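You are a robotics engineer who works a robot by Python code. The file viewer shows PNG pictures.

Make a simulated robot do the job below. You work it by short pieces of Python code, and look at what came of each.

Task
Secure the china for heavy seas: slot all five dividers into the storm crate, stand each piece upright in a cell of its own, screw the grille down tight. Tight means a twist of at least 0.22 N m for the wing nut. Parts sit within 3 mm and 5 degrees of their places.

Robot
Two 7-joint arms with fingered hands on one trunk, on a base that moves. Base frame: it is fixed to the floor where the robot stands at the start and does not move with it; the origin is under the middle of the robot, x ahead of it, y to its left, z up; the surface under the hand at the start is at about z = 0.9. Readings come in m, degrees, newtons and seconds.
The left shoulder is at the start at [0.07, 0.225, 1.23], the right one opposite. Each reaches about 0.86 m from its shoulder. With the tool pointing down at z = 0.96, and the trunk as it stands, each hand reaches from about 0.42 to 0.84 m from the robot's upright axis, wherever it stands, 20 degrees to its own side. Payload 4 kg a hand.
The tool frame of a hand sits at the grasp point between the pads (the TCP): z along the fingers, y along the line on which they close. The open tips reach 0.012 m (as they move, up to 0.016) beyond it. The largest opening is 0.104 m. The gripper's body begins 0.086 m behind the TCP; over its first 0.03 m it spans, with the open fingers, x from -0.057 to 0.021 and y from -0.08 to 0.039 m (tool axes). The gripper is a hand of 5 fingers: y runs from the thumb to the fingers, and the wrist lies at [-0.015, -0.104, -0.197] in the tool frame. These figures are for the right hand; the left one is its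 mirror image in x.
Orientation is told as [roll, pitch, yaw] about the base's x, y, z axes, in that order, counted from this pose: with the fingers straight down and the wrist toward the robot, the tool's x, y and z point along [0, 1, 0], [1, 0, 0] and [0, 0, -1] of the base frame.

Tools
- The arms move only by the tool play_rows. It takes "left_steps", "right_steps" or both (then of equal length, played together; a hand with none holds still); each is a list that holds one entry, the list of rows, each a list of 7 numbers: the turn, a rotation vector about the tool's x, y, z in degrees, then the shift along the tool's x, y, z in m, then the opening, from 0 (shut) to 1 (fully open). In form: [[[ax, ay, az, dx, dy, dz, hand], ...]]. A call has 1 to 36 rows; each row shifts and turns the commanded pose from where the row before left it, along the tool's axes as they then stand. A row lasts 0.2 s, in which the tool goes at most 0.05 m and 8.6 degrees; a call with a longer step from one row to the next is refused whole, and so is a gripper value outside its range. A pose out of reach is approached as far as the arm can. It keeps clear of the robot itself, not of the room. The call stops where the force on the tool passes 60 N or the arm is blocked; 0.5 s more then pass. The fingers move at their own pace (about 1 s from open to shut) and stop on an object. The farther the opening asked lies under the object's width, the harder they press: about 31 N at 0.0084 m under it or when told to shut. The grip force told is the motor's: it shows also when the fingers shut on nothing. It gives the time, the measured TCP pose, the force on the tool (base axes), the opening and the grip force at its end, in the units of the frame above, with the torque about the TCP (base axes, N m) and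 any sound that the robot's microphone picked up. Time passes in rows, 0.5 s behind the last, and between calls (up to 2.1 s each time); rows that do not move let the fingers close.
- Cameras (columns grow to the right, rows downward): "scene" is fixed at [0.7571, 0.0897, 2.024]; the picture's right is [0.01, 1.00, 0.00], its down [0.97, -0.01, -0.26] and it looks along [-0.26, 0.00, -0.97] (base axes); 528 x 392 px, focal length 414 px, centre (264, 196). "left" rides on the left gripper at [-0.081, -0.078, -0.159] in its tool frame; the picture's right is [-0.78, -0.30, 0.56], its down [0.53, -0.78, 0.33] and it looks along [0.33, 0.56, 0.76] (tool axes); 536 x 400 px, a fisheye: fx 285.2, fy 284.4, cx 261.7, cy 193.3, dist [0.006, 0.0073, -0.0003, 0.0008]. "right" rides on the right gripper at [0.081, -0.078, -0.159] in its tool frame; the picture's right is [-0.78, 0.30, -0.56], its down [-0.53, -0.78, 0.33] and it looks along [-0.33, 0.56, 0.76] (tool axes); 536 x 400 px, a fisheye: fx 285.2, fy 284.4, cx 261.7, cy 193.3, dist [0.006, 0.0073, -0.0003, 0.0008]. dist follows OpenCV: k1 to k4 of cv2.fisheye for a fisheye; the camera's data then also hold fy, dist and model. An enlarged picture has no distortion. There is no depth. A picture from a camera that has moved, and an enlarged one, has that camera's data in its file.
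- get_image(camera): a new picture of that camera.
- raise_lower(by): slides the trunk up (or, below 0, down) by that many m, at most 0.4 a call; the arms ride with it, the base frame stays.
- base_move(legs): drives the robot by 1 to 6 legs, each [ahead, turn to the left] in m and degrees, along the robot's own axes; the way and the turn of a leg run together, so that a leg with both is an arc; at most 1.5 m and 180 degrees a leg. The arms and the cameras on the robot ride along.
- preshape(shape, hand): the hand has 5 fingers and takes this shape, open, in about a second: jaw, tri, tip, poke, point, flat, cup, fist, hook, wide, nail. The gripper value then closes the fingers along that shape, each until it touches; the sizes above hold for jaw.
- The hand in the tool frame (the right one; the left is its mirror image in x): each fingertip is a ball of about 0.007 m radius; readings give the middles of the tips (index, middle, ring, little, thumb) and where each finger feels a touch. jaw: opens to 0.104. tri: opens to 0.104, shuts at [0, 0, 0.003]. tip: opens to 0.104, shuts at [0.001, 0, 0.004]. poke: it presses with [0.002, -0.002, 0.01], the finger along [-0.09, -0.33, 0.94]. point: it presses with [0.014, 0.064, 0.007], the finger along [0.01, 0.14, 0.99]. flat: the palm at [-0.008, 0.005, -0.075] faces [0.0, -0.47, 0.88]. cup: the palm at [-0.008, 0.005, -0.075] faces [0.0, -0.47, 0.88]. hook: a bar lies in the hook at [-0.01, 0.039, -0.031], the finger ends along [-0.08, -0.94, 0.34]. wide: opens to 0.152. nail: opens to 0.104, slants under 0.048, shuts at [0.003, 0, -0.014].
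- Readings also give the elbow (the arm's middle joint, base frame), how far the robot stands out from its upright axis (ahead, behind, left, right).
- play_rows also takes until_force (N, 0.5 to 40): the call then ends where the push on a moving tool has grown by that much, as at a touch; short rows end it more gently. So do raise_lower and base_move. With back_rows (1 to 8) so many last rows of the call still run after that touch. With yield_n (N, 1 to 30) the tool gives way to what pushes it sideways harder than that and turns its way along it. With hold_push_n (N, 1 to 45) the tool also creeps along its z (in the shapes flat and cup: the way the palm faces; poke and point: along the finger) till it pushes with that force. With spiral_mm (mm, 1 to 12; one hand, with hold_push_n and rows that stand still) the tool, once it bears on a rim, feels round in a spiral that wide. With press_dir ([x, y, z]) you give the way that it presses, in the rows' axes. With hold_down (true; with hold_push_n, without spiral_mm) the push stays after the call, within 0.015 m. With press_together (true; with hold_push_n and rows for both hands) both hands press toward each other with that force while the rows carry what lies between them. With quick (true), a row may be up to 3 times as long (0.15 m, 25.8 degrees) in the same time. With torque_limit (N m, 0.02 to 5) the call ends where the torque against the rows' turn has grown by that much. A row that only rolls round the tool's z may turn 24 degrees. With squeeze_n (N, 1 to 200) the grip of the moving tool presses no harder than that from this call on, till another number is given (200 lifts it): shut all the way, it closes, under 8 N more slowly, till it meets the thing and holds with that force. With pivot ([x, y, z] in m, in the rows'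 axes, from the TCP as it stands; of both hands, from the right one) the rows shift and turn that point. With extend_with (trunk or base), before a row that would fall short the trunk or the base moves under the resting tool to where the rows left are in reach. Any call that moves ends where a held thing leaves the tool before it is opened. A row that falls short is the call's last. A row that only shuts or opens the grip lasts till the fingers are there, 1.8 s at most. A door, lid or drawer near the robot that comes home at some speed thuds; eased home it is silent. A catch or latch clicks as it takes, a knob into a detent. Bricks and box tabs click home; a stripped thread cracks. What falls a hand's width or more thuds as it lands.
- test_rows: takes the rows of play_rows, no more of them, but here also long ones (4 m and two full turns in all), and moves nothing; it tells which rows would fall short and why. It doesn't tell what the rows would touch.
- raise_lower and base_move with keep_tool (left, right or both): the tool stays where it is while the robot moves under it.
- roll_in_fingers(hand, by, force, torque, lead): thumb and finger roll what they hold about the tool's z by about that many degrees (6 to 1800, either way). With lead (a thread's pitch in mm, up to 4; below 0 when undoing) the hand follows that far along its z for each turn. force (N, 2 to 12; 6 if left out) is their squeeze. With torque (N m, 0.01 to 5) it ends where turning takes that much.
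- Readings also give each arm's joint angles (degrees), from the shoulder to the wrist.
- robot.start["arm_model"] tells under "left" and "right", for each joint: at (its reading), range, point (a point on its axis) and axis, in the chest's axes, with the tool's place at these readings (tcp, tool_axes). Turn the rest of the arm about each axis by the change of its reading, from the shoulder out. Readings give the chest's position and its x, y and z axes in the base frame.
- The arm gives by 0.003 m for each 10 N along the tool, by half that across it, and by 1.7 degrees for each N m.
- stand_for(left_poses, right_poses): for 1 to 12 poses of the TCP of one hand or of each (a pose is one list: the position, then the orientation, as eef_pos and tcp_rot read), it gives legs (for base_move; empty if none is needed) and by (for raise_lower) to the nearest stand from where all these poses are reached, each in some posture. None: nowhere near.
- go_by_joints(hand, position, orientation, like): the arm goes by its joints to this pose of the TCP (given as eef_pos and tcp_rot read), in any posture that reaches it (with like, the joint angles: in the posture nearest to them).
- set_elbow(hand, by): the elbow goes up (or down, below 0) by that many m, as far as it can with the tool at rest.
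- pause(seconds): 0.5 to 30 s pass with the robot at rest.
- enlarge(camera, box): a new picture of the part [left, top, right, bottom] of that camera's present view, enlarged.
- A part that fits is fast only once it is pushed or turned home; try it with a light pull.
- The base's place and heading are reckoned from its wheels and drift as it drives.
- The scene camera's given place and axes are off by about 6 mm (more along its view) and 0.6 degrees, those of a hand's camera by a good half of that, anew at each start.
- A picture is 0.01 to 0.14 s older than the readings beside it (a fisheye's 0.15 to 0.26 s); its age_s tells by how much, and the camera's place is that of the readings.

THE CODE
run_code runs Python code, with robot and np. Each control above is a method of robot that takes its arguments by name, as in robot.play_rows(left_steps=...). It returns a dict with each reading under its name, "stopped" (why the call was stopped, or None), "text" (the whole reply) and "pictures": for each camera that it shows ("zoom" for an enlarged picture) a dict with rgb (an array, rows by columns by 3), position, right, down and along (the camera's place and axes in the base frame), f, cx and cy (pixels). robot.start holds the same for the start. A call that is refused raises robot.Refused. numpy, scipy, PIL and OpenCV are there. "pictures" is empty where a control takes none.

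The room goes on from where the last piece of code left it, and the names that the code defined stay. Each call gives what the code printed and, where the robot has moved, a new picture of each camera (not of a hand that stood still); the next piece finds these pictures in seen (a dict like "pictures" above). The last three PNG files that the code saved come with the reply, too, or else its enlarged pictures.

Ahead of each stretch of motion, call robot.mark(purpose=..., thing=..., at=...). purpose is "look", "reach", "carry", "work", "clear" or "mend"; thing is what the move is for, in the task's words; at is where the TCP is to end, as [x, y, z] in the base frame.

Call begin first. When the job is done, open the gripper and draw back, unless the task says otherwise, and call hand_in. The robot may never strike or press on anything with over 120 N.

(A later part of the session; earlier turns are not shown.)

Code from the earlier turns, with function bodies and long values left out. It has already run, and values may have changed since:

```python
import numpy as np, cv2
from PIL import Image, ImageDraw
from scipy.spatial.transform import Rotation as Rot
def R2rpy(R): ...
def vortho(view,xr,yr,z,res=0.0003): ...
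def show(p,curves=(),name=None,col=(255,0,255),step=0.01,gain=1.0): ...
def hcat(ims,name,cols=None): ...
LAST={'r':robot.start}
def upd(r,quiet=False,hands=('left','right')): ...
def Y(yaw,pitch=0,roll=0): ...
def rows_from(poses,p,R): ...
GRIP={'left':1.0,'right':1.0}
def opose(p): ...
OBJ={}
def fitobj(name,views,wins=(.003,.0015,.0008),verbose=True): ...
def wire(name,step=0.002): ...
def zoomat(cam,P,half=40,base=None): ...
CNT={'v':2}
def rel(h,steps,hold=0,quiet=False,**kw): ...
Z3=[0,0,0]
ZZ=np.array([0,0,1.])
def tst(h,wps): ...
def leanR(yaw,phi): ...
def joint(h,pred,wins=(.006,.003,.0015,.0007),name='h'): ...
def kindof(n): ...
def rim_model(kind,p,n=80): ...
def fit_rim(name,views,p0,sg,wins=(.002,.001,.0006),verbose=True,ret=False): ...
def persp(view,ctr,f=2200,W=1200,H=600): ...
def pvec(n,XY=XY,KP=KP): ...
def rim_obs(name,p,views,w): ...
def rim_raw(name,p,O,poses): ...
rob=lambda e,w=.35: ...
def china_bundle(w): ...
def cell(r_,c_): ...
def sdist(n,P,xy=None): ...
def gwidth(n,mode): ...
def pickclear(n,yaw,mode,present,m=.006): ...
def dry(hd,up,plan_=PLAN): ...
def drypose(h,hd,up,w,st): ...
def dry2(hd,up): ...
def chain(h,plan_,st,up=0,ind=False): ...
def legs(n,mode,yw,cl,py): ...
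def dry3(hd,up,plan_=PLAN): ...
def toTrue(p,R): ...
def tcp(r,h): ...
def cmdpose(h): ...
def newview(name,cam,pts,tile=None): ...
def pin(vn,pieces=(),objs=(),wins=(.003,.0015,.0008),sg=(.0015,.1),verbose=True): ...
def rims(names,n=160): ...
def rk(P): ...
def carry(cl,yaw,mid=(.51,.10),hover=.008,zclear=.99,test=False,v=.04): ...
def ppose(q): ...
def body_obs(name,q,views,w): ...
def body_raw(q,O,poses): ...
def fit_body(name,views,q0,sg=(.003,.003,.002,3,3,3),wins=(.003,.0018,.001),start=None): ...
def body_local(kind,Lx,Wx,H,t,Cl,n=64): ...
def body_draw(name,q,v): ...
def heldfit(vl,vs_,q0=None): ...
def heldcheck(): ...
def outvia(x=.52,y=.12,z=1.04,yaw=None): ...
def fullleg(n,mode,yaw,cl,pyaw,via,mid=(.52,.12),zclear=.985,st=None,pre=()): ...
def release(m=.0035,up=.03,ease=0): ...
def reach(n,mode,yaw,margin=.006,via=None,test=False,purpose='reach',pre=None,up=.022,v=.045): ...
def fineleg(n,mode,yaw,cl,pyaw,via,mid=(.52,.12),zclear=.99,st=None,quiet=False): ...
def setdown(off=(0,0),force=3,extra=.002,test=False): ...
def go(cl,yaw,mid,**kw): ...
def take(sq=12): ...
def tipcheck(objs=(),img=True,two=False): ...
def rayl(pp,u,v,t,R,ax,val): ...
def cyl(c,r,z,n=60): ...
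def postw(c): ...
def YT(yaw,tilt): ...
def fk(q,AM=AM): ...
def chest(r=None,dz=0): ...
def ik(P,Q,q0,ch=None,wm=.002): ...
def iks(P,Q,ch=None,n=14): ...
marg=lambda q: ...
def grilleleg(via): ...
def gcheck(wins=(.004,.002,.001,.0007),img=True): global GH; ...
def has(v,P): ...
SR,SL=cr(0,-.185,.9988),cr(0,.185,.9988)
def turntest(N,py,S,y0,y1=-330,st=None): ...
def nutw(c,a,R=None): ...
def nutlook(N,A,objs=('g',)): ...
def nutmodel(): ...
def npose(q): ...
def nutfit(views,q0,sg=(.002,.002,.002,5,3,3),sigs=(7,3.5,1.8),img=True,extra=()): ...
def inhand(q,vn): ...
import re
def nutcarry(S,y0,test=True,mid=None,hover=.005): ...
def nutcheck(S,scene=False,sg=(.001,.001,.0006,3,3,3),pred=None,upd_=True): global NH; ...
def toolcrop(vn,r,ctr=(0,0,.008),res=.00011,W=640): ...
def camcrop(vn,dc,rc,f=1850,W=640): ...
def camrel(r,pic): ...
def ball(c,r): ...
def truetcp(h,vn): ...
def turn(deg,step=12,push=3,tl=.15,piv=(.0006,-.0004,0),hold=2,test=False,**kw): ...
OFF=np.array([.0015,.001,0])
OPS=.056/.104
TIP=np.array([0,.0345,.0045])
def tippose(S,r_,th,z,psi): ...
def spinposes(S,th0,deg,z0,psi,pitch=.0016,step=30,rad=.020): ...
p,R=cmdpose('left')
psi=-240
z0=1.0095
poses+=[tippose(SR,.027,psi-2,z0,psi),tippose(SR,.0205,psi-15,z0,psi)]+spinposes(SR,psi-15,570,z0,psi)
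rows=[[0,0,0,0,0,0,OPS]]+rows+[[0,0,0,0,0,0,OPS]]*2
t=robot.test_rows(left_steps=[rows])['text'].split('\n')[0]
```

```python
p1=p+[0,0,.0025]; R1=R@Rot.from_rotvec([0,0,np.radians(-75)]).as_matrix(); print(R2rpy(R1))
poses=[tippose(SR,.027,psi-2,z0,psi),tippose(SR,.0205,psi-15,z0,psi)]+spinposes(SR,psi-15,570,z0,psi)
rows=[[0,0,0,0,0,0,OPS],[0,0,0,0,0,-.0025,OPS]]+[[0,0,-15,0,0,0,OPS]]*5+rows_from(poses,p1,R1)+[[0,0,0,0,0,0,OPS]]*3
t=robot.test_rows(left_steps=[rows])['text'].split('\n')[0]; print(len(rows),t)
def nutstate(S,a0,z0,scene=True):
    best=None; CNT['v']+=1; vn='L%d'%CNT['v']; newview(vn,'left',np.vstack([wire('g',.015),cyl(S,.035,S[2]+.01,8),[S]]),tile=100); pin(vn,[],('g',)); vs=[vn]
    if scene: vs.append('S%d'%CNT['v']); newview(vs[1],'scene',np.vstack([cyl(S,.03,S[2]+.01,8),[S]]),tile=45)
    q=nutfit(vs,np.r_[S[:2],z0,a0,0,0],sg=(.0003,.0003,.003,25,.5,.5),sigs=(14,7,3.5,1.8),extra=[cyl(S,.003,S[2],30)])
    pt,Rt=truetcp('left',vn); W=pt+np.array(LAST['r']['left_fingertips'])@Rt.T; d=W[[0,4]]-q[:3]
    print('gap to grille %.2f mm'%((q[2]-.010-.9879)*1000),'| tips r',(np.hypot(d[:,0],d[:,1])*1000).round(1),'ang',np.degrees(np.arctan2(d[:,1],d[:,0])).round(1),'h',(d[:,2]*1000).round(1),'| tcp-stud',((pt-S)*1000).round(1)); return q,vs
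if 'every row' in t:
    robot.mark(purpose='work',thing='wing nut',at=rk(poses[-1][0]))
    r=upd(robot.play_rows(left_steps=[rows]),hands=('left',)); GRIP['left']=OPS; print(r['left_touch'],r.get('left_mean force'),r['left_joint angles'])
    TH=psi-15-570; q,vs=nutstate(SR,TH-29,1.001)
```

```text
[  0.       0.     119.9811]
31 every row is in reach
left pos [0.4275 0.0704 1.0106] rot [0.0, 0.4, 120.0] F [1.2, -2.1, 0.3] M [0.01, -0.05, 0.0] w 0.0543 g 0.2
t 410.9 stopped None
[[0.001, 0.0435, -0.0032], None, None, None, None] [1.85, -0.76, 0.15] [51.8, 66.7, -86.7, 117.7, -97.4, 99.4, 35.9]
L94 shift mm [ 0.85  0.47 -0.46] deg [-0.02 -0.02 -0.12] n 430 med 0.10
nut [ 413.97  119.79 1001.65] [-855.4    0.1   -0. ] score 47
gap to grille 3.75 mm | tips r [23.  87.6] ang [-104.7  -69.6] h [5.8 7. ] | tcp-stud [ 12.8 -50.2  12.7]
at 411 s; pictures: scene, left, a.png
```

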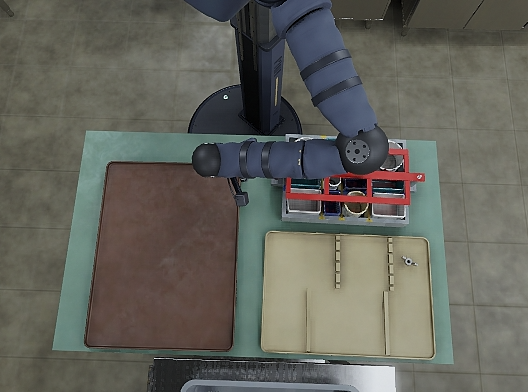

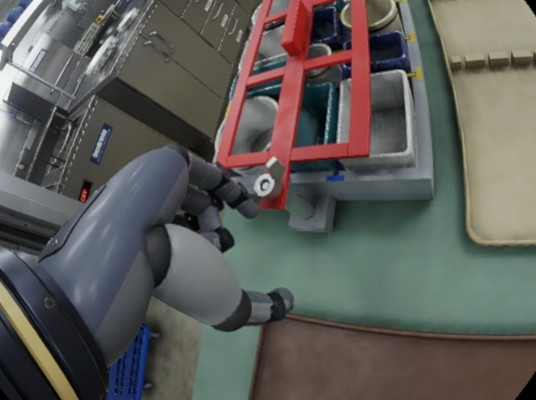

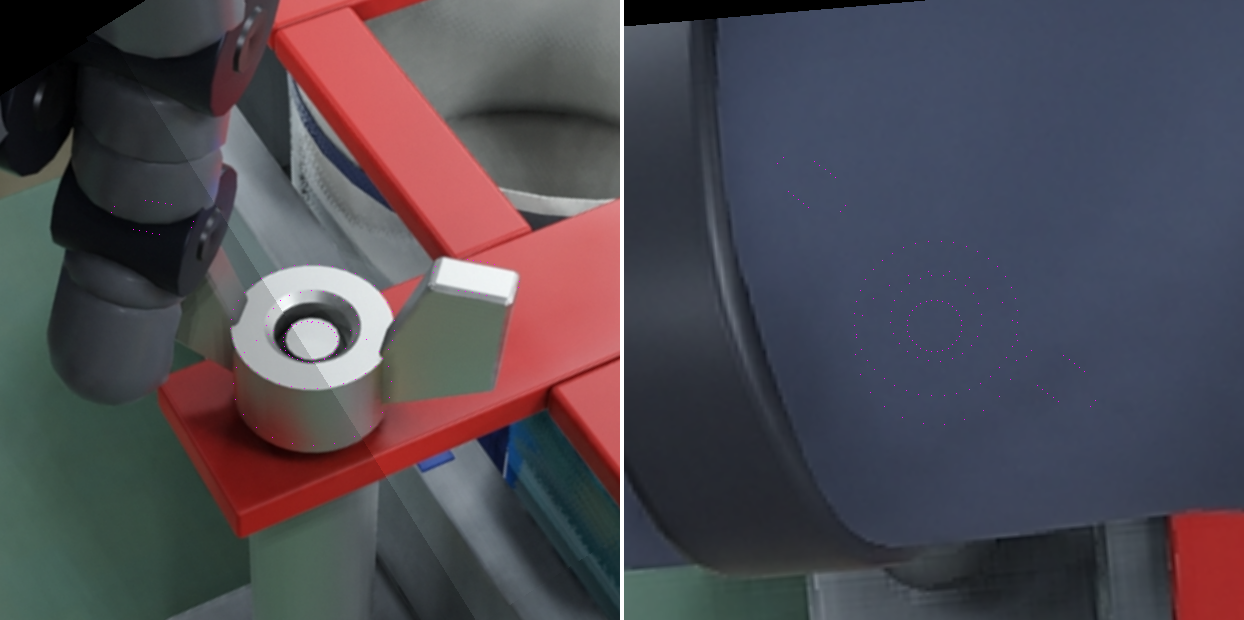

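```python
def spin(S,deg,test=False,step=30,rad=.0195,pitch=.00125,hold=3,**kw):
    global TH,ZT_
    p,R=cmdpose('left'); poses=spinposes(S,TH,deg,ZT_,psi,pitch=pitch,step=step,rad=rad); rows=rows_from(poses,p,R)+[[0,0,0,0,0,0,OPS]]*hold
    t=robot.test_rows(left_steps=[rows])['text'].split('\n')[0]; print(len(rows),t)
    if test or 'every row' not in t: return None
    robot.mark(purpose='work',thing='wing nut',at=rk(poses[-1][0]))
    r=upd(robot.play_rows(left_steps=[rows],**kw),hands=('left',)); print(r['left_touch'],r.get('left_mean force'))
    print([l for l in r['text'].split('\n') if any(w in l for w in ('sound','heard','click','crack'))])
    if r['stopped']:
        p,R=tcp(r,'left'); w=p+R@TIP+OFF-S; a=np.degrees(np.arctan2(w[1],w[0])); m=re.search(r'row (\d+)',r['stopped']); est=TH-deg*(int(m.group(1))-.5)/len(poses); new=a+360*round((est-a)/360); ZT_-=pitch*(TH-new)/360; TH=new
    else: TH-=deg; ZT_-=pitch*deg/360
    return r
ZT_=z0-.0016*570/360+.0008
r=spin(SR,810); q,vs=nutstate(SR,TH-30,.9988,scene=False)
```

```text
30 every row is in reach
left pos [0.4122 0.0927 1.0095] rot [0.2, 0.1, 120.0] F [-0.4, -0.1, 0.4] M [0.05, -0.02, -0.03] w 0.0582 g 0.1
t 418.6 stopped None
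[[-0.0011, 0.035, 0.0106], None, None, None, None] [7.7, -4.07, 2.09]
[]
L95 shift mm [ 1.85  2.26 -0.26] deg [ 0.01 -0.1   0.04] n 143 med 0.30
nut [ 413.81  119.68 1002.48] [-1670.1    -0.1    -0.1] score 13
gap to grille 4.58 mm | tips r [17.8 61.2] ang [168.9 -72.7] h [1.8 3.8] | tcp-stud [  0.4 -26.6  10.5]
at 419 s; pictures: scene, left, a.png
```

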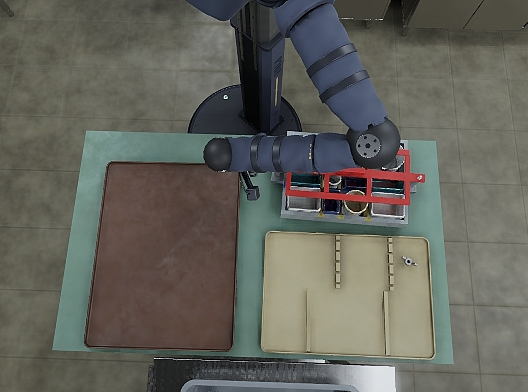

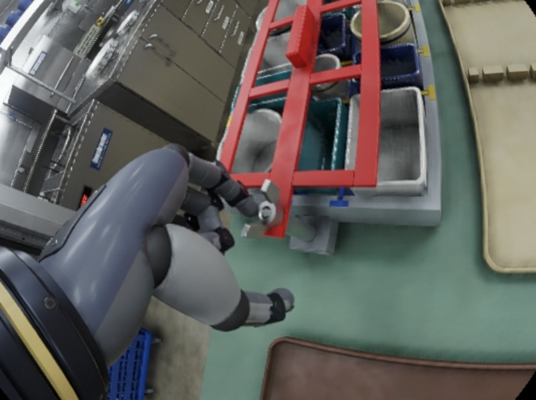

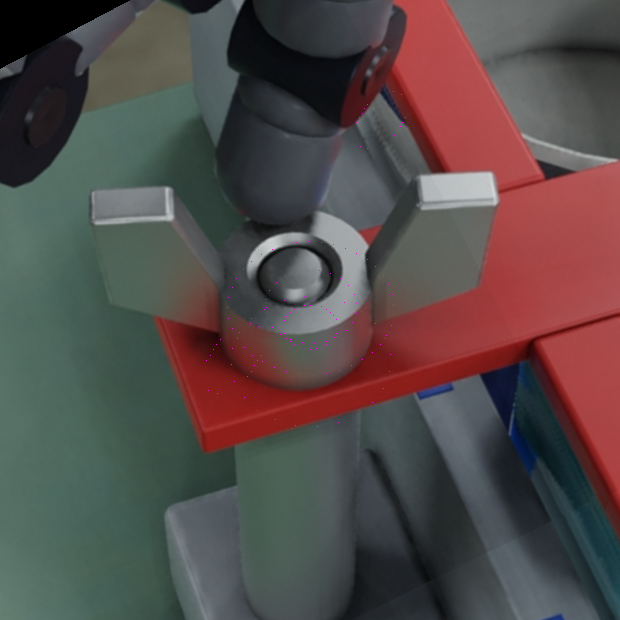

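```python
r=upd(robot.pause(seconds=.6),hands=('left',)); print(r.get('left_mean force'),r['left_touch'],r['left_fingertips'])
CNT['v']+=1; vl,vs_='L%d'%CNT['v'],'S%d'%CNT['v']
pts=np.vstack([wire('g',.015),wire('crate',.015),cyl(SR,.04,1.0,8),[SR,SL]])
newview(vl,'left',pts,tile=100); newview(vs_,'scene',pts)
print(OBJ['crate']['p'],OBJ['g']['p']); G0=OBJ['g']['p'].copy()
o=OBJ['g']; o['obs']={}; o['p']=G0+[-.005,0,0,-1.5,0,0]; o['p0']=o['p'].copy(); o['sg']=np.array([.01,.01,.0003,5,.1,.1]); fitobj('g',[vs_],wins=(.007,.004,.002,.001,.0007))
pin(vl,[],('g',))
hcat([show(vortho(v,(.28,.56),(.08,.52),.988,.00032),[wire('g',.003)],step=.02) for v in (vs_,vl)],'a.png',1)
```

```text
left pos [0.4124 0.0925 1.0095] rot [0.3, 0.1, 120.0] F [-0.4, 0.1, 1.7] M [0.05, 0.04, -0.01] w 0.0575 g 0.0
t 419.2 stopped None
[-0.23, 0.09, 0.24] [[-0.0006, 0.0346, 0.01], None, None, None, None] [[0.0005, 0.035, 0.005], [0.0092, -0.0033, -0.0468], [0.0244, -0.0069, -0.0545], [0.0362, -0.0082, -0.062], [0.0004, -0.0364, 0.003]]
[ 0.4259  0.3042  0.9549 -3.7464 -0.001   0.0015] [ 0.4257  0.3046  0.9879 -3.7753 -0.0184  0.0843]
g [ 0.4215  0.3057  0.987  -5.5082  0.0067  0.0629] n {'S96': np.int64(390)} med|r|mm 0.11
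L96 shift mm [ 0.53  1.79 -1.13] deg [-0.01 -0.   -0.03] n 431 med 0.10
at 419 s; pictures: scene, a.png
```

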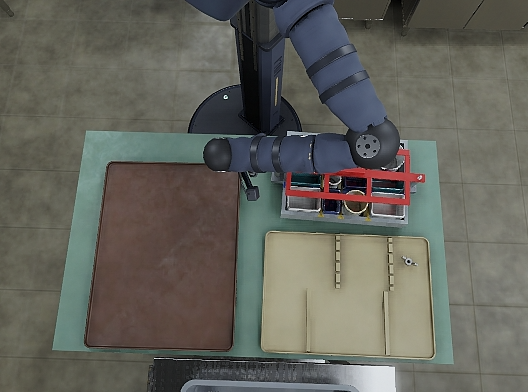

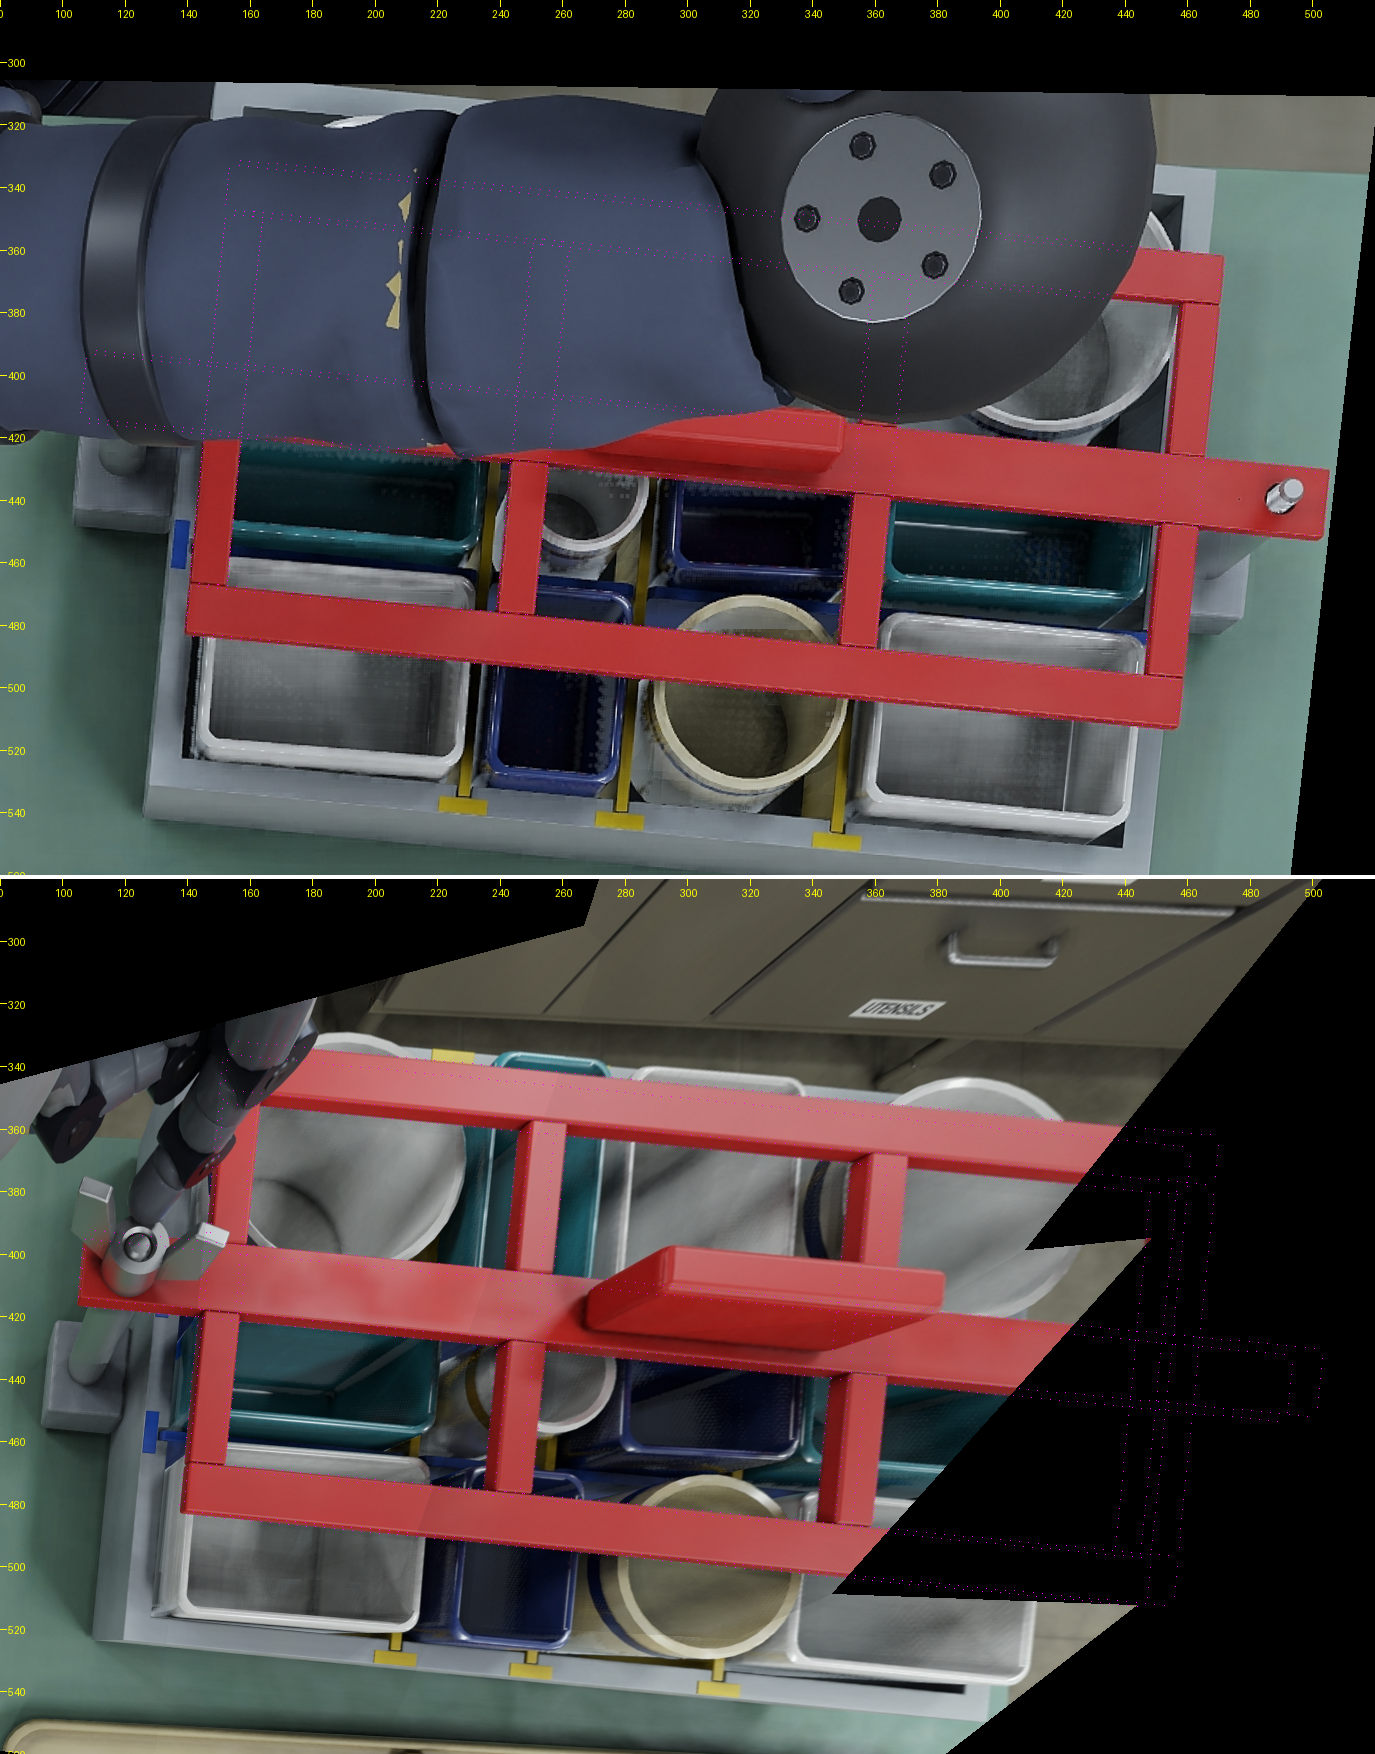

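```python
o['p0'][2]=.9879; o['sg']=np.array([.01,.01,.00002,5,.01,.01]); o['p0'][4:]=0; o['obs']={}; fitobj('g',[vs_],wins=(.002,.001,.0007)); pin(vl,[],('g',))
def studs():
    t,R=opose(OBJ['g']['p']); return [np.r_[(t+R@[0,s*.185-.0003,0])[:2],.9988] for s in (-1,1)]
SR0,SL0=SR.copy(),SL.copy(); SR,SL=studs(); print(SR,SL,SR-SR0,SL-SL0)
q=nutfit([vl],np.r_[SR[:2],.9995,68,0,0],sg=(.0005,.0005,.003,25,1,1),sigs=(14,7,3.5,1.8),extra=[cyl(SR,.003,.9988,30)])
pt,Rt=truetcp('left',vl); W=pt+np.array(LAST['r']['left_fingertips'])@Rt.T; d=W[[0,4]]-q[:3]; print(np.hypot(d[:,0],d[:,1]),np.degrees(np.arctan2(d[:,1],d[:,0])),d[:,2], TH)
z=zoomat('left',SR+[.002,0,0],40); Image.fromarray(np.array(z['rgb']).astype(np.uint8)).resize((1000,1000),Image.LANCZOS).save('b.png')
```

```text
g [ 0.4215  0.3057  0.9871 -5.5043  0.0002  0.0002] n {'S96': np.int64(391)} med|r|mm 0.11
L96 shift mm [ 0.45  1.81 -0.98] deg [-0.02 -0.04 -0.03] n 431 med 0.09
[0.4037 0.1212 0.9988] [0.4392 0.4895 0.9988] [-0.0101  0.0016  0.    ] [0.0012 0.0007 0.    ]
nut [403.85 121.52 997.98] [69.3 -0.1  1.3] score 41
[0.0088 0.0665] [173.1532 -66.2127] [0.0058 0.0077] -1635
at 419 s; pictures: a.png, b.png
```

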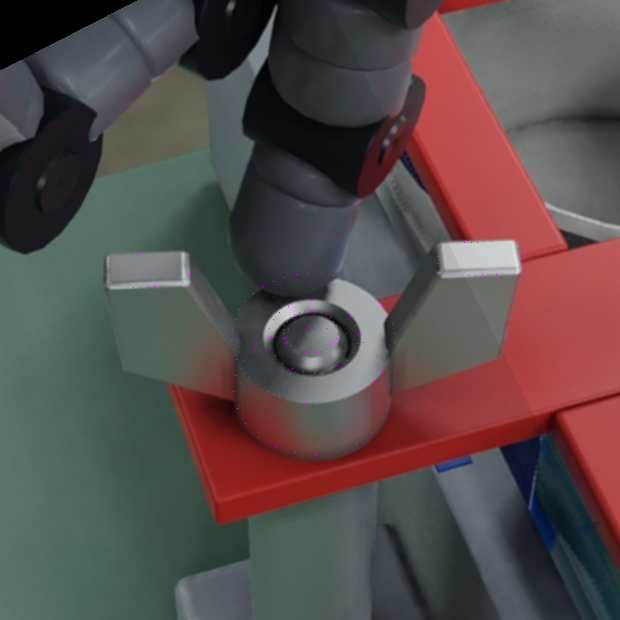

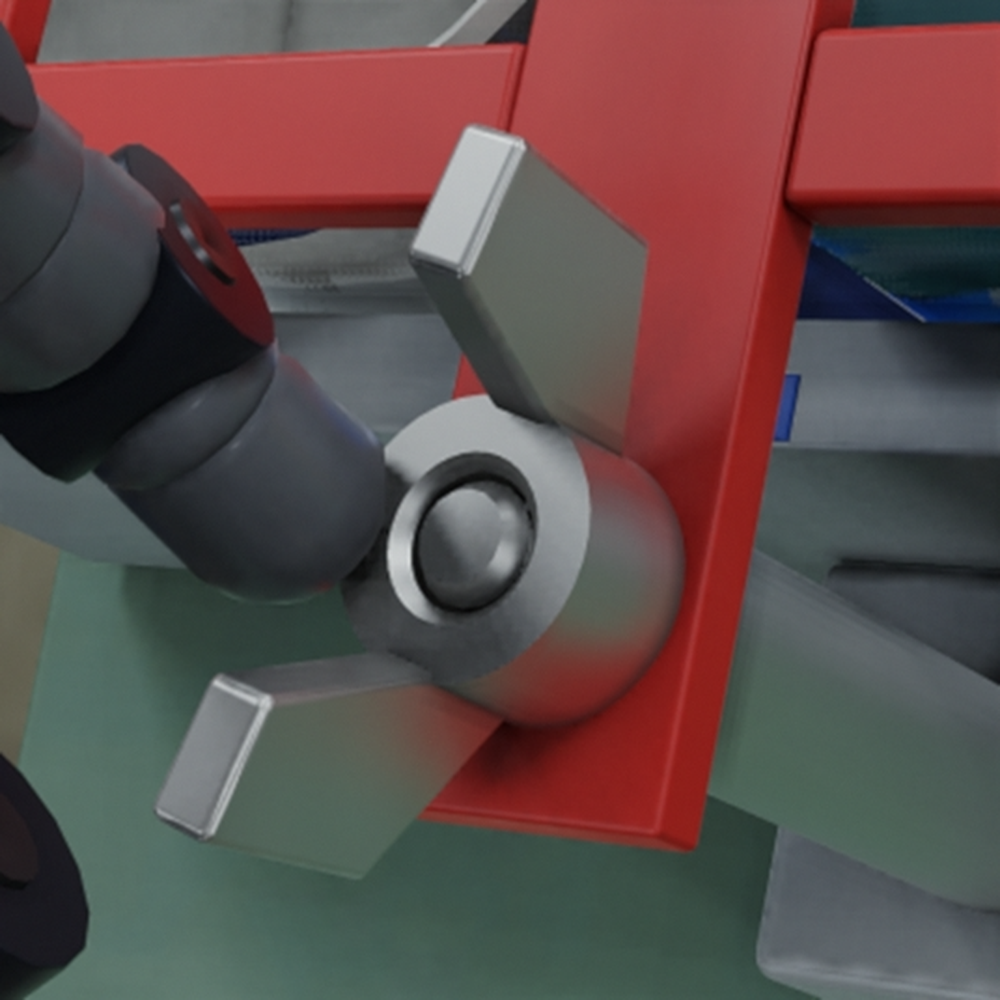

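```python
NT=q[:3].copy(); d=NT-pt; d[2]=.001; print(d, pt-NT)
robot.mark(purpose='work',thing='wing nut',at=rk(np.r_[NT[:2],1.010]))
OPF=.0245/.104
st=[(np.array([-.002,.003,.001]),Z3)]; rest=d-st[0][0]; st+=[(rest/3,Z3)]*2+[(rest/3,Z3,.045/.104),(Z3,Z3,OPF)]
r=rel('left',st,hold=3); print(r['left_touch'])
def nutstate(a0,side=0,z0=.9985,sga=15):
    global SR,SL
    S=studs()[side]; CNT['v']+=1; vn,vs_='L%d'%CNT['v'],'S%d'%CNT['v']; pts=np.vstack([wire('g',.015),cyl(S,.035,S[2]+.01,8),[S]])
    newview(vn,'left',pts,tile=100); newview(vs_,'scene',pts); o=OBJ['g']; o['obs']={}; o['p0']=o['p'].copy(); fitobj('g',[vs_],wins=(.004,.002,.001,.0007)); pin(vn,[],('g',)); SR,SL=studs(); S=(SR,SL)[side]; zg=o['p'][2]
    q=nutfit([vn],np.r_[S[:2],z0,a0,0,0],sg=(.0004,.0004,.003,sga,.7,.7),sigs=(14,7,3.5,1.8),extra=[cyl(S,.003,zg+.0109,30)])
    pt,Rt=truetcp('left',vn); W=pt+np.array(LAST['r']['left_fingertips'])@Rt.T; d=W[[0,4]]-q[:3]
    print('hub top over grille %.2f mm'%((q[2]-zg)*1000),'| tips r',(np.hypot(d[:,0],d[:,1])*1000).round(1),'ang',np.degrees(np.arctan2(d[:,1],d[:,0])).round(1),'h',(d[:,2]*1000).round(1),'| tcp-nut',((pt-q[:3])*1000).round(1)); return q,pt
q,pt=nutstate(69.3)
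```

```text
[-0.0091  0.0291  0.001 ] [ 0.0091 -0.0291  0.0107]
left pos [0.404  0.1249 1.0109] rot [0.2, 0.1, 120.0] F [0.7, -0.2, -0.1] M [-0.01, 0.01, 0.01] w 0.0261 g 0.0
t 422.7 stopped None
mean F [0.06, -0.11, -0.15]
Traceback (most recent call last):
  File "code198", line 5, in <module>
    r=rel('left',st,hold=3); print(r['left_touch'])
                                   ~^^^^^^^^^^^^^^
KeyError: 'left_touch'
at 423 s; pictures: scene, left
```

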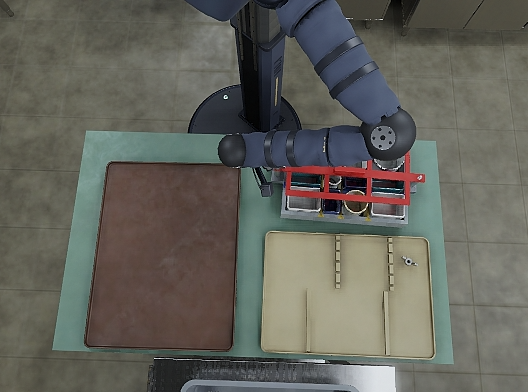

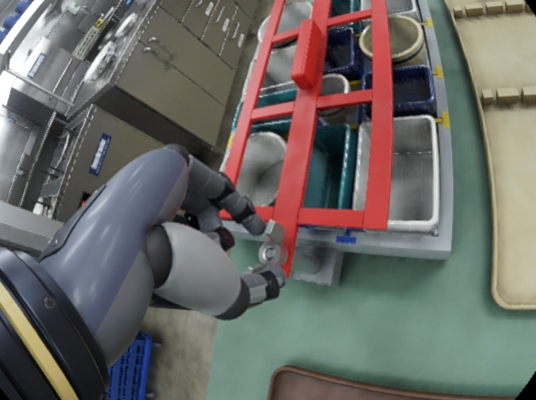

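```python
def nutstate(a0,side=0,z0=.9985,sga=15):
    global SR,SL
    S=studs()[side]; CNT['v']+=1; vn,vs_='L%d'%CNT['v'],'S%d'%CNT['v']; pts=np.vstack([wire('g',.015),cyl(S,.035,S[2]+.01,8),[S]])
    newview(vn,'left',pts,tile=100); newview(vs_,'scene',pts); o=OBJ['g']; o['obs']={}; o['p0']=o['p'].copy(); fitobj('g',[vs_],wins=(.004,.002,.001,.0007)); pin(vn,[],('g',)); SR,SL=studs(); S=(SR,SL)[side]; zg=o['p'][2]
    q=nutfit([vn],np.r_[S[:2],z0,a0,0,0],sg=(.0004,.0004,.003,sga,.7,.7),sigs=(14,7,3.5,1.8),extra=[cyl(S,.003,zg+.0109,30)])
    pt,Rt=truetcp('left',vn); W=pt+np.array(LAST['r']['left_fingertips'])@Rt.T; d=W[[0,4]]-q[:3]
    print('hub top over grille %.2f mm'%((q[2]-zg)*1000),'| tips r',(np.hypot(d[:,0],d[:,1])*1000).round(1),'ang',np.degrees(np.arctan2(d[:,1],d[:,0])).round(1),'h',(d[:,2]*1000).round(1),'| tcp-nut',((pt-q[:3])*1000).round(1)); return q,pt
q,pt=nutstate(69.3); print(LAST['r']['text'])
```

```text
g [ 0.4215  0.3057  0.9871 -5.5118  0.0008  0.0005] n {'S97': np.int64(410)} med|r|mm 0.10
L97 shift mm [ 1.69 -0.08 -1.41] deg [ 0.02 -0.05 -0.05] n 471 med 0.09
nut [403.64 121.36 997.92] [69.1  0.   0.1] score 36
hub top over grille 10.82 mm | tips r [19.1 20.2] ang [113.1 -55.6] h [8.3 8.9] | tcp-nut [ 1.9  0.9 12.1]
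time: 422.7
left_eef_pos: [0.404, 0.1249, 1.0109]
left_tcp_rot: [0.2, 0.1, 120.0]
left_ft_force: [0.7, -0.2, -0.1]
left_mean force: [0.06, -0.11, -0.15]
left_moment: [-0.01, 0.01, 0.01]
left_width: 0.0261
left_grip_force: 0.0
left_shape: tip
left_fingertips: [[-0.0001, 0.0191, 0.0038], [0.0092, -0.0033, -0.0468], [0.0248, -0.0076, -0.0551], [0.037, -0.0081, -0.0625], [0.0005, -0.02, 0.0032]]
left_joint angles: [47.2, 75.3, -87.9, 124.8, -101.1, 95.1, 34.8]
left_elbow: [0.4726, 0.3009, 1.3499]
right_eef_pos: [0.2958, -0.4827, 1.3661]
right_tcp_rot: [0.0, 0.0, -42.2]
right_ft_force: [0.1, 1.0, 0.1]
right_mean force: [0.02, -0.21, -0.17]
right_moment: [-0.01, 0.02, 0.04]
right_width: 0.1035
right_grip_force: 0.0
right_shape: jaw
right_fingertips: [[0.0061, 0.0582, 0.0031], [-0.0106, 0.0592, 0.0039], [-0.0288, 0.0599, 0.0003], [-0.0431, 0.0574, -0.0189], [-0.0005, -0.0593, 0.0022]]
right_joint angles: [87.8, 40.7, -59.9, 110.1, -116.6, 101.2, -121.1]
right_elbow: [-0.041, -0.539, 1.4179]
left joints allow a turn about the tool's z of: [80.0, -220.0]
trunk travel left (down, up): [-0.913, 0.027]
robot x, y, heading: [-0.0019, 0.0026, -42.4]
stands out: [0.62, 0.27, 0.607, 0.503]
chest position: [-0.0005, 0.0006, 1.4167]
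chest axes: [[0.7422, -0.6702, -0.0002], [0.6702, 0.7422, -0.0001], [0.0002, -0.0001, 1.0]]
at 423 s; pictures: a.png
```

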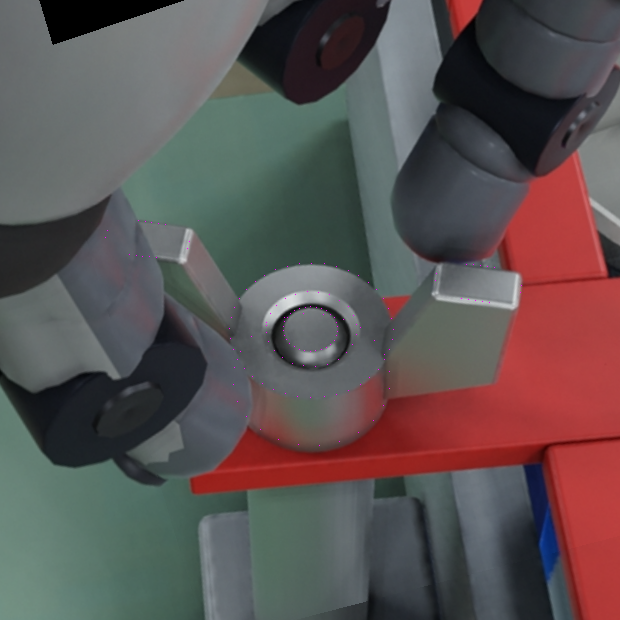

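```python
r=rel('left',[(np.array([-.0008,-.0004,-.002]),[0,0,-7])]*2,quiet=True)
def twist(deg,tl,step=2.5,hold=3):
    n=int(np.ceil(deg/step)); g_=GRIP['left']; rows=[[0,0,deg/n,0,0,0,g_]]*n+[[0,0,0,0,0,0,g_]]*hold
    r=upd(robot.play_rows(left_steps=[rows],torque_limit=tl),hands=('left',)); print(r.get('left_touch'),r.get('left_mean force'),[r['left_fingertips'][i] for i in (0,4)])
    print([l for l in r['text'].split('\n') if any(w in l for w in ('sound','heard','click','crack','allow'))]); return r
r=twist(40,.30); q,pt=nutstate(69.1-5,sga=20)
```

```text
left pos [0.4034 0.1215 1.008 ] rot [-0.4, 0.1, 83.9] F [3.5, -0.4, 0.5] M [0.05, -0.04, 0.36] w 0.0232 g 0.1
t 426.3 stopped stopped in row 10 (left hand): the torque grew by the amount asked; the commanded pose is now the measured one
[[-0.0043, 0.0198, 0.0032], None, None, None, [0.0031, -0.019, 0.0032]] None [[0.0004, 0.0213, 0.0046], [-0.0024, -0.0205, 0.0032]]
["left joints allow a turn about the tool's z of: [50.0, -270.0]"]
g [ 0.4216  0.3057  0.9871 -5.5329  0.0015  0.0006] n {'S98': np.int64(444)} med|r|mm 0.09
L98 shift mm [ 0.69  0.2  -1.22] deg [-0.04  0.09 -0.12] n 486 med 0.06
nut [404.05 121.07 998.48] [68.3  0.6 -0. ] score 40
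hub top over grille 11.38 mm | tips r [21.4 20.5] ang [ 84.5 -89.2] h [4.4 5.8] | tcp-nut [0.1 0.1 9. ]
at 426 s; pictures: scene, left, a.png
```

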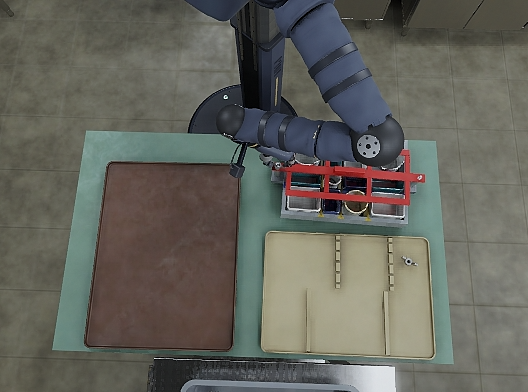

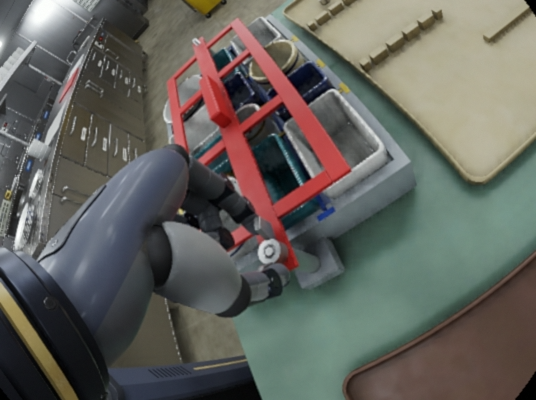

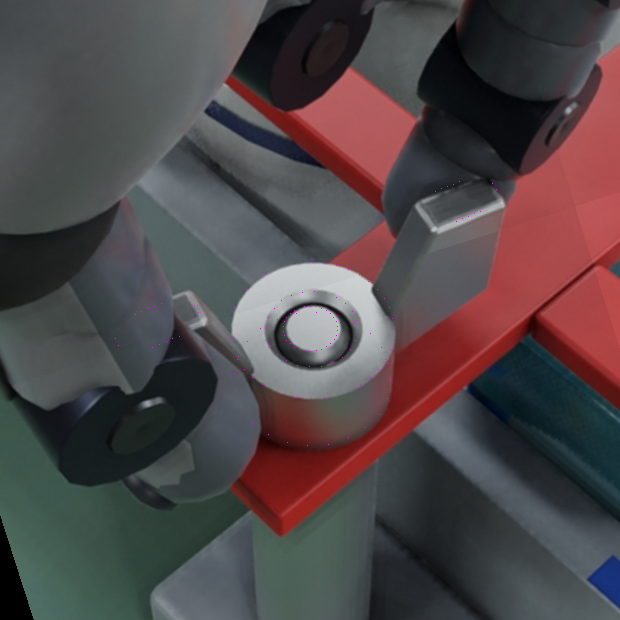

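```python
NT=q[:3].copy(); p,R=cmdpose('left'); pr,_=tcp(LAST['r'],'left'); OFF=(pt-pr)*[1,1,0]+np.array([.0005,.0005,0]); print(OFF,p-pr)
zt=NT[2]+.005-(pt-pr)[2]; psi=120
robot.mark(purpose='mend',thing='storm crate',at=rk(tippose(SR0,.016,180,zt-.008,psi)[0]))
R1=Y(psi); poses=[tippose(SR,.030,135,zt,psi),tippose(SR,.023,160,zt-.003,psi),tippose(SR,.021,172,zt-.0085,psi)]
rows=[[0,0,-12,0,0,0,OPF],[0,0,-12,0,0,0,.04/.104],[0,0,-12,0,0,0,OPS]]
R1=R@Rot.from_rotvec([0,0,np.radians(-36)]).as_matrix(); rows+=rows_from(poses,p,R1)+[[0,0,0,0,0,0,OPS]]*2
t=robot.test_rows(left_steps=[rows])['text'].split('\n')[0]; print(t,np.round(rows,4))
if 'every row' in t:
    r=upd(robot.play_rows(left_steps=[rows]),hands=('left',)); GRIP['left']=OPS; print(r.get('left_touch'),r.get('left_mean force')); q,pt=nutstate(68.3,sga=5)
```

```text
[0.0029 0.0016 0.    ] [ 0.0002  0.0014 -0.0011]
every row is in reach [[  0.       0.     -12.       0.       0.       0.       0.2356]
 [  0.       0.     -12.       0.       0.       0.       0.3846]
 [  0.       0.     -12.       0.       0.       0.       0.5385]
 [ -0.2958   0.2093  -0.5768   0.0096  -0.0067  -0.0016   0.5385]
 [  0.       0.       0.       0.007   -0.0114   0.003    0.5385]
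 [  0.       0.       0.       0.0018  -0.0047   0.0055   0.5385]
 [  0.       0.       0.       0.       0.       0.       0.5385]
 [  0.       0.       0.       0.       0.       0.       0.5385]]
left pos [0.3983 0.0924 1.0002] rot [0.0, -0.2, 120.2] F [1.0, 0.9, -0.4] M [-0.03, -0.01, 0.02] w 0.0579 g 0.0
t 428.0 stopped None
None [0.04, 0.15, -0.42]
g [ 0.4215  0.3057  0.9871 -5.518   0.0012  0.0009] n {'S99': np.int64(415)} med|r|mm 0.10
L99 shift mm [ 0.52  0.65 -0.69] deg [ 0.09 -0.05 -0.02] n 405 med 0.09
nut [403.9  121.59 997.98] [67.6  0.1  0.8] score 47
hub top over grille 10.88 mm | tips r [23.4 62.3] ang [177.8 -78.6] h [-1.6 -1.2] | tcp-nut [ -5.9 -29.5   2.1]
at 428 s; pictures: scene, left, a.png
```

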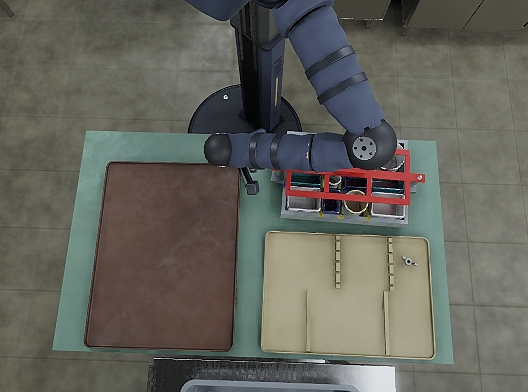

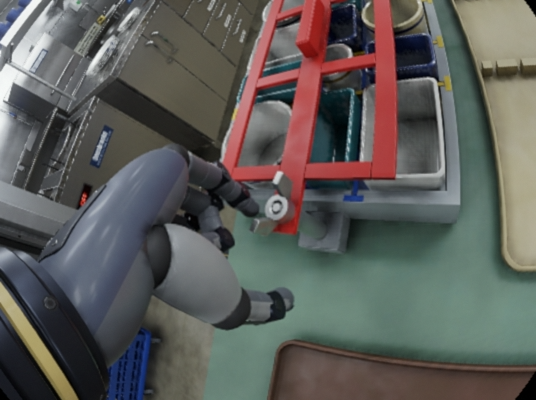

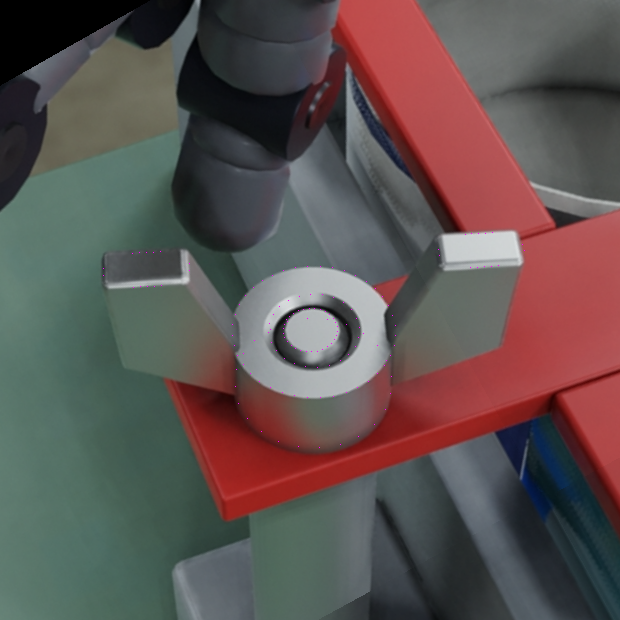

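```python
e=np.array([.987,-.156,0])
st=[(np.array([.002,.0015,-.0023]),Z3)]+[(e*.003,Z3)]*2+[(e*.002,Z3)]*6
r=rel('left',st,hold=2,until_force=38); print(r.get('left_touch')); q,pt=nutstate(68.8,sga=5); print(SR-SR0,SL-SL0)
```

```text
left pos [0.4135 0.0924 0.999 ] rot [0.3, -0.2, 120.7] F [-10.3, 0.3, -1.4] M [-0.01, -0.02, 0.35] w 0.0594 g 0.0
t 430.7 stopped None
mean F [-8.98, 0.03, -1.35]
[[-0.0032, 0.0362, 0.0018], None, None, None, None]
g [ 0.4215  0.3057  0.9871 -5.51    0.0011  0.0011] n {'S100': np.int64(388)} med|r|mm 0.11
L100 shift mm [1.61 1.84 0.63] deg [ 0.04 -0.03 -0.07] n 394 med 0.09
nut [403.84 121.57 998.04] [66.6 -0.2  0.4] score 41
hub top over grille 10.94 mm | tips r [11.3 67.4] ang [168.8 -66.3] h [-2.8 -2.8] | tcp-nut [  8.8 -30.3   0.5]
[-0.0101  0.0016  0.    ] [0.0013 0.0007 0.    ]
at 431 s; pictures: scene, left, a.png
```

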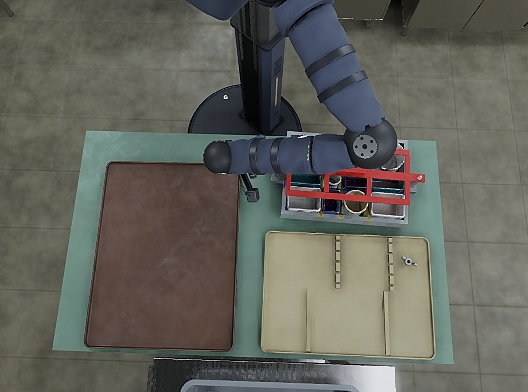

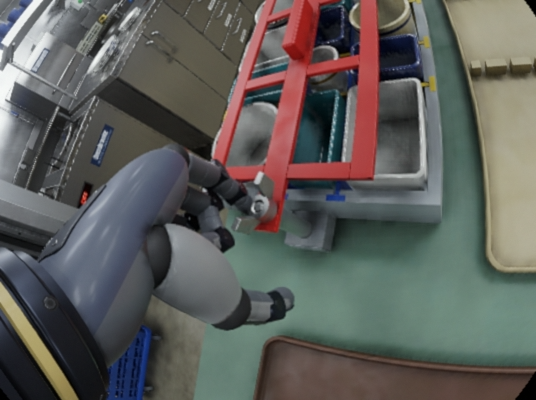

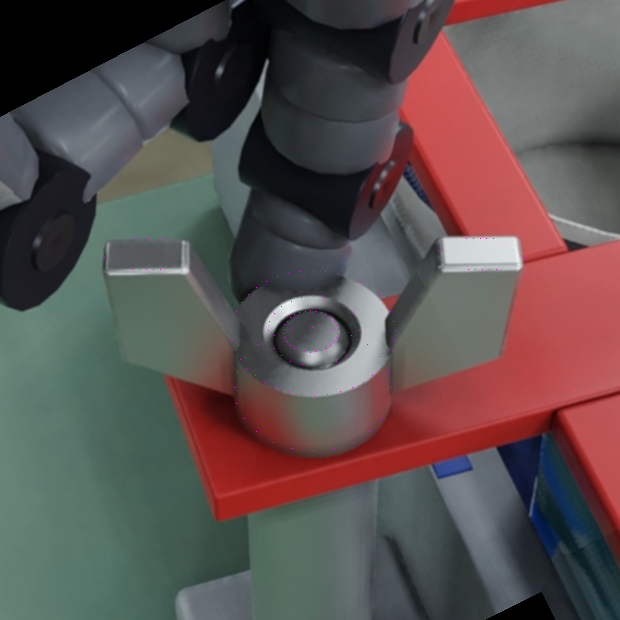

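```python
r=rel('left',[(e*.0015-.0002*ZZ,Z3)]*6,hold=2,until_force=20); print(r.get('left_touch'),r['left_fingertips'][0]); q,pt=nutstate(68.3,sga=5); print(SR-SR0,SL-SL0)
```

```text
left pos [0.4171 0.0915 0.9977] rot [0.6, -0.6, 121.1] F [-19.2, 0.7, 0.9] M [0.01, 0.09, 0.59] w 0.0579 g 0.0
t 432.8 stopped None
mean F [-18.36, 1.01, 0.02]
[[-0.0031, 0.0372, 0.005], None, None, None, None] [0.0018, 0.0372, 0.0042]
g [ 0.4232  0.3053  0.9871 -4.8135  0.0013  0.0012] n {'S101': np.int64(389)} med|r|mm 0.11
L101 shift mm [1.04 0.82 0.07] deg [-0.06 -0.03 -0.06] n 390 med 0.10
nut [407.72 120.97 998.05] [67.3 -0.2  0.1] score 40
hub top over grille 10.95 mm | tips r [12.2 67. ] ang [174.9 -66. ] h [-3.9 -3.8] | tcp-nut [  8.6 -29.9  -0.2]
[-0.0062  0.001   0.    ] [0.0007 0.0005 0.    ]
at 433 s; pictures: scene, left, a.png
```

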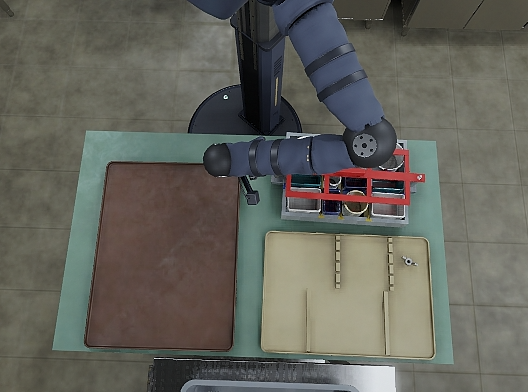

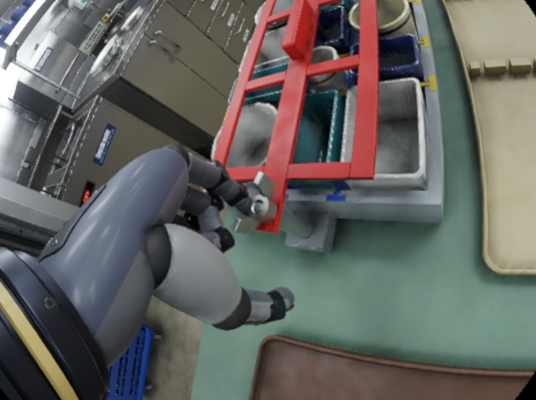

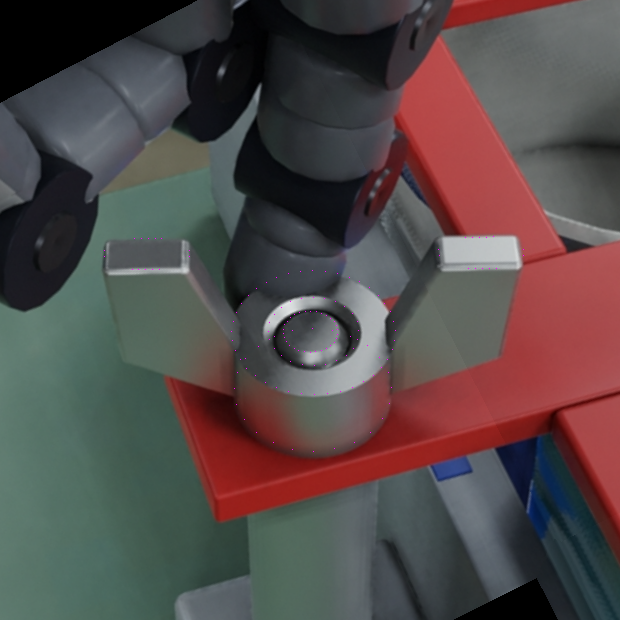

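```python
r=rel('left',[(e*.0015+.00015*ZZ,Z3)]*4,hold=2,until_force=12); print(r.get('left_touch'),r['left_fingertips'][0]); q,pt=nutstate(69.3,sga=5); print(SR-SR0,SL-SL0)
```

```text
left pos [0.4227 0.0901 0.9985] rot [0.7, -0.6, 121.1] F [-18.1, 1.4, -1.0] M [-0.04, 0.09, 0.51] w 0.0561 g 0.0
t 434.2 stopped None
mean F [-17.41, 1.58, -0.66]
[[-0.0032, 0.0347, 0.0065], None, None, None, None] [0.0001, 0.0342, 0.0034]
g [ 0.4267  0.3044  0.9871 -3.3331  0.0013  0.0012] n {'S102': np.int64(401)} med|r|mm 0.11
L102 shift mm [ 0.02  0.81 -1.6 ] deg [ 0.   -0.01  0.01] n 397 med 0.10
nut [415.99 119.64 998.14] [68.9 -0.3  0.4] score 39
hub top over grille 11.04 mm | tips r [11.3 65.9] ang [-177.8  -67.7] h [-2.6 -3.3] | tcp-nut [  6.5 -29.7   0.4]
[ 0.0021 -0.0002  0.    ] [-0.0006 -0.0001  0.    ]
at 434 s; pictures: scene, left, a.png
```

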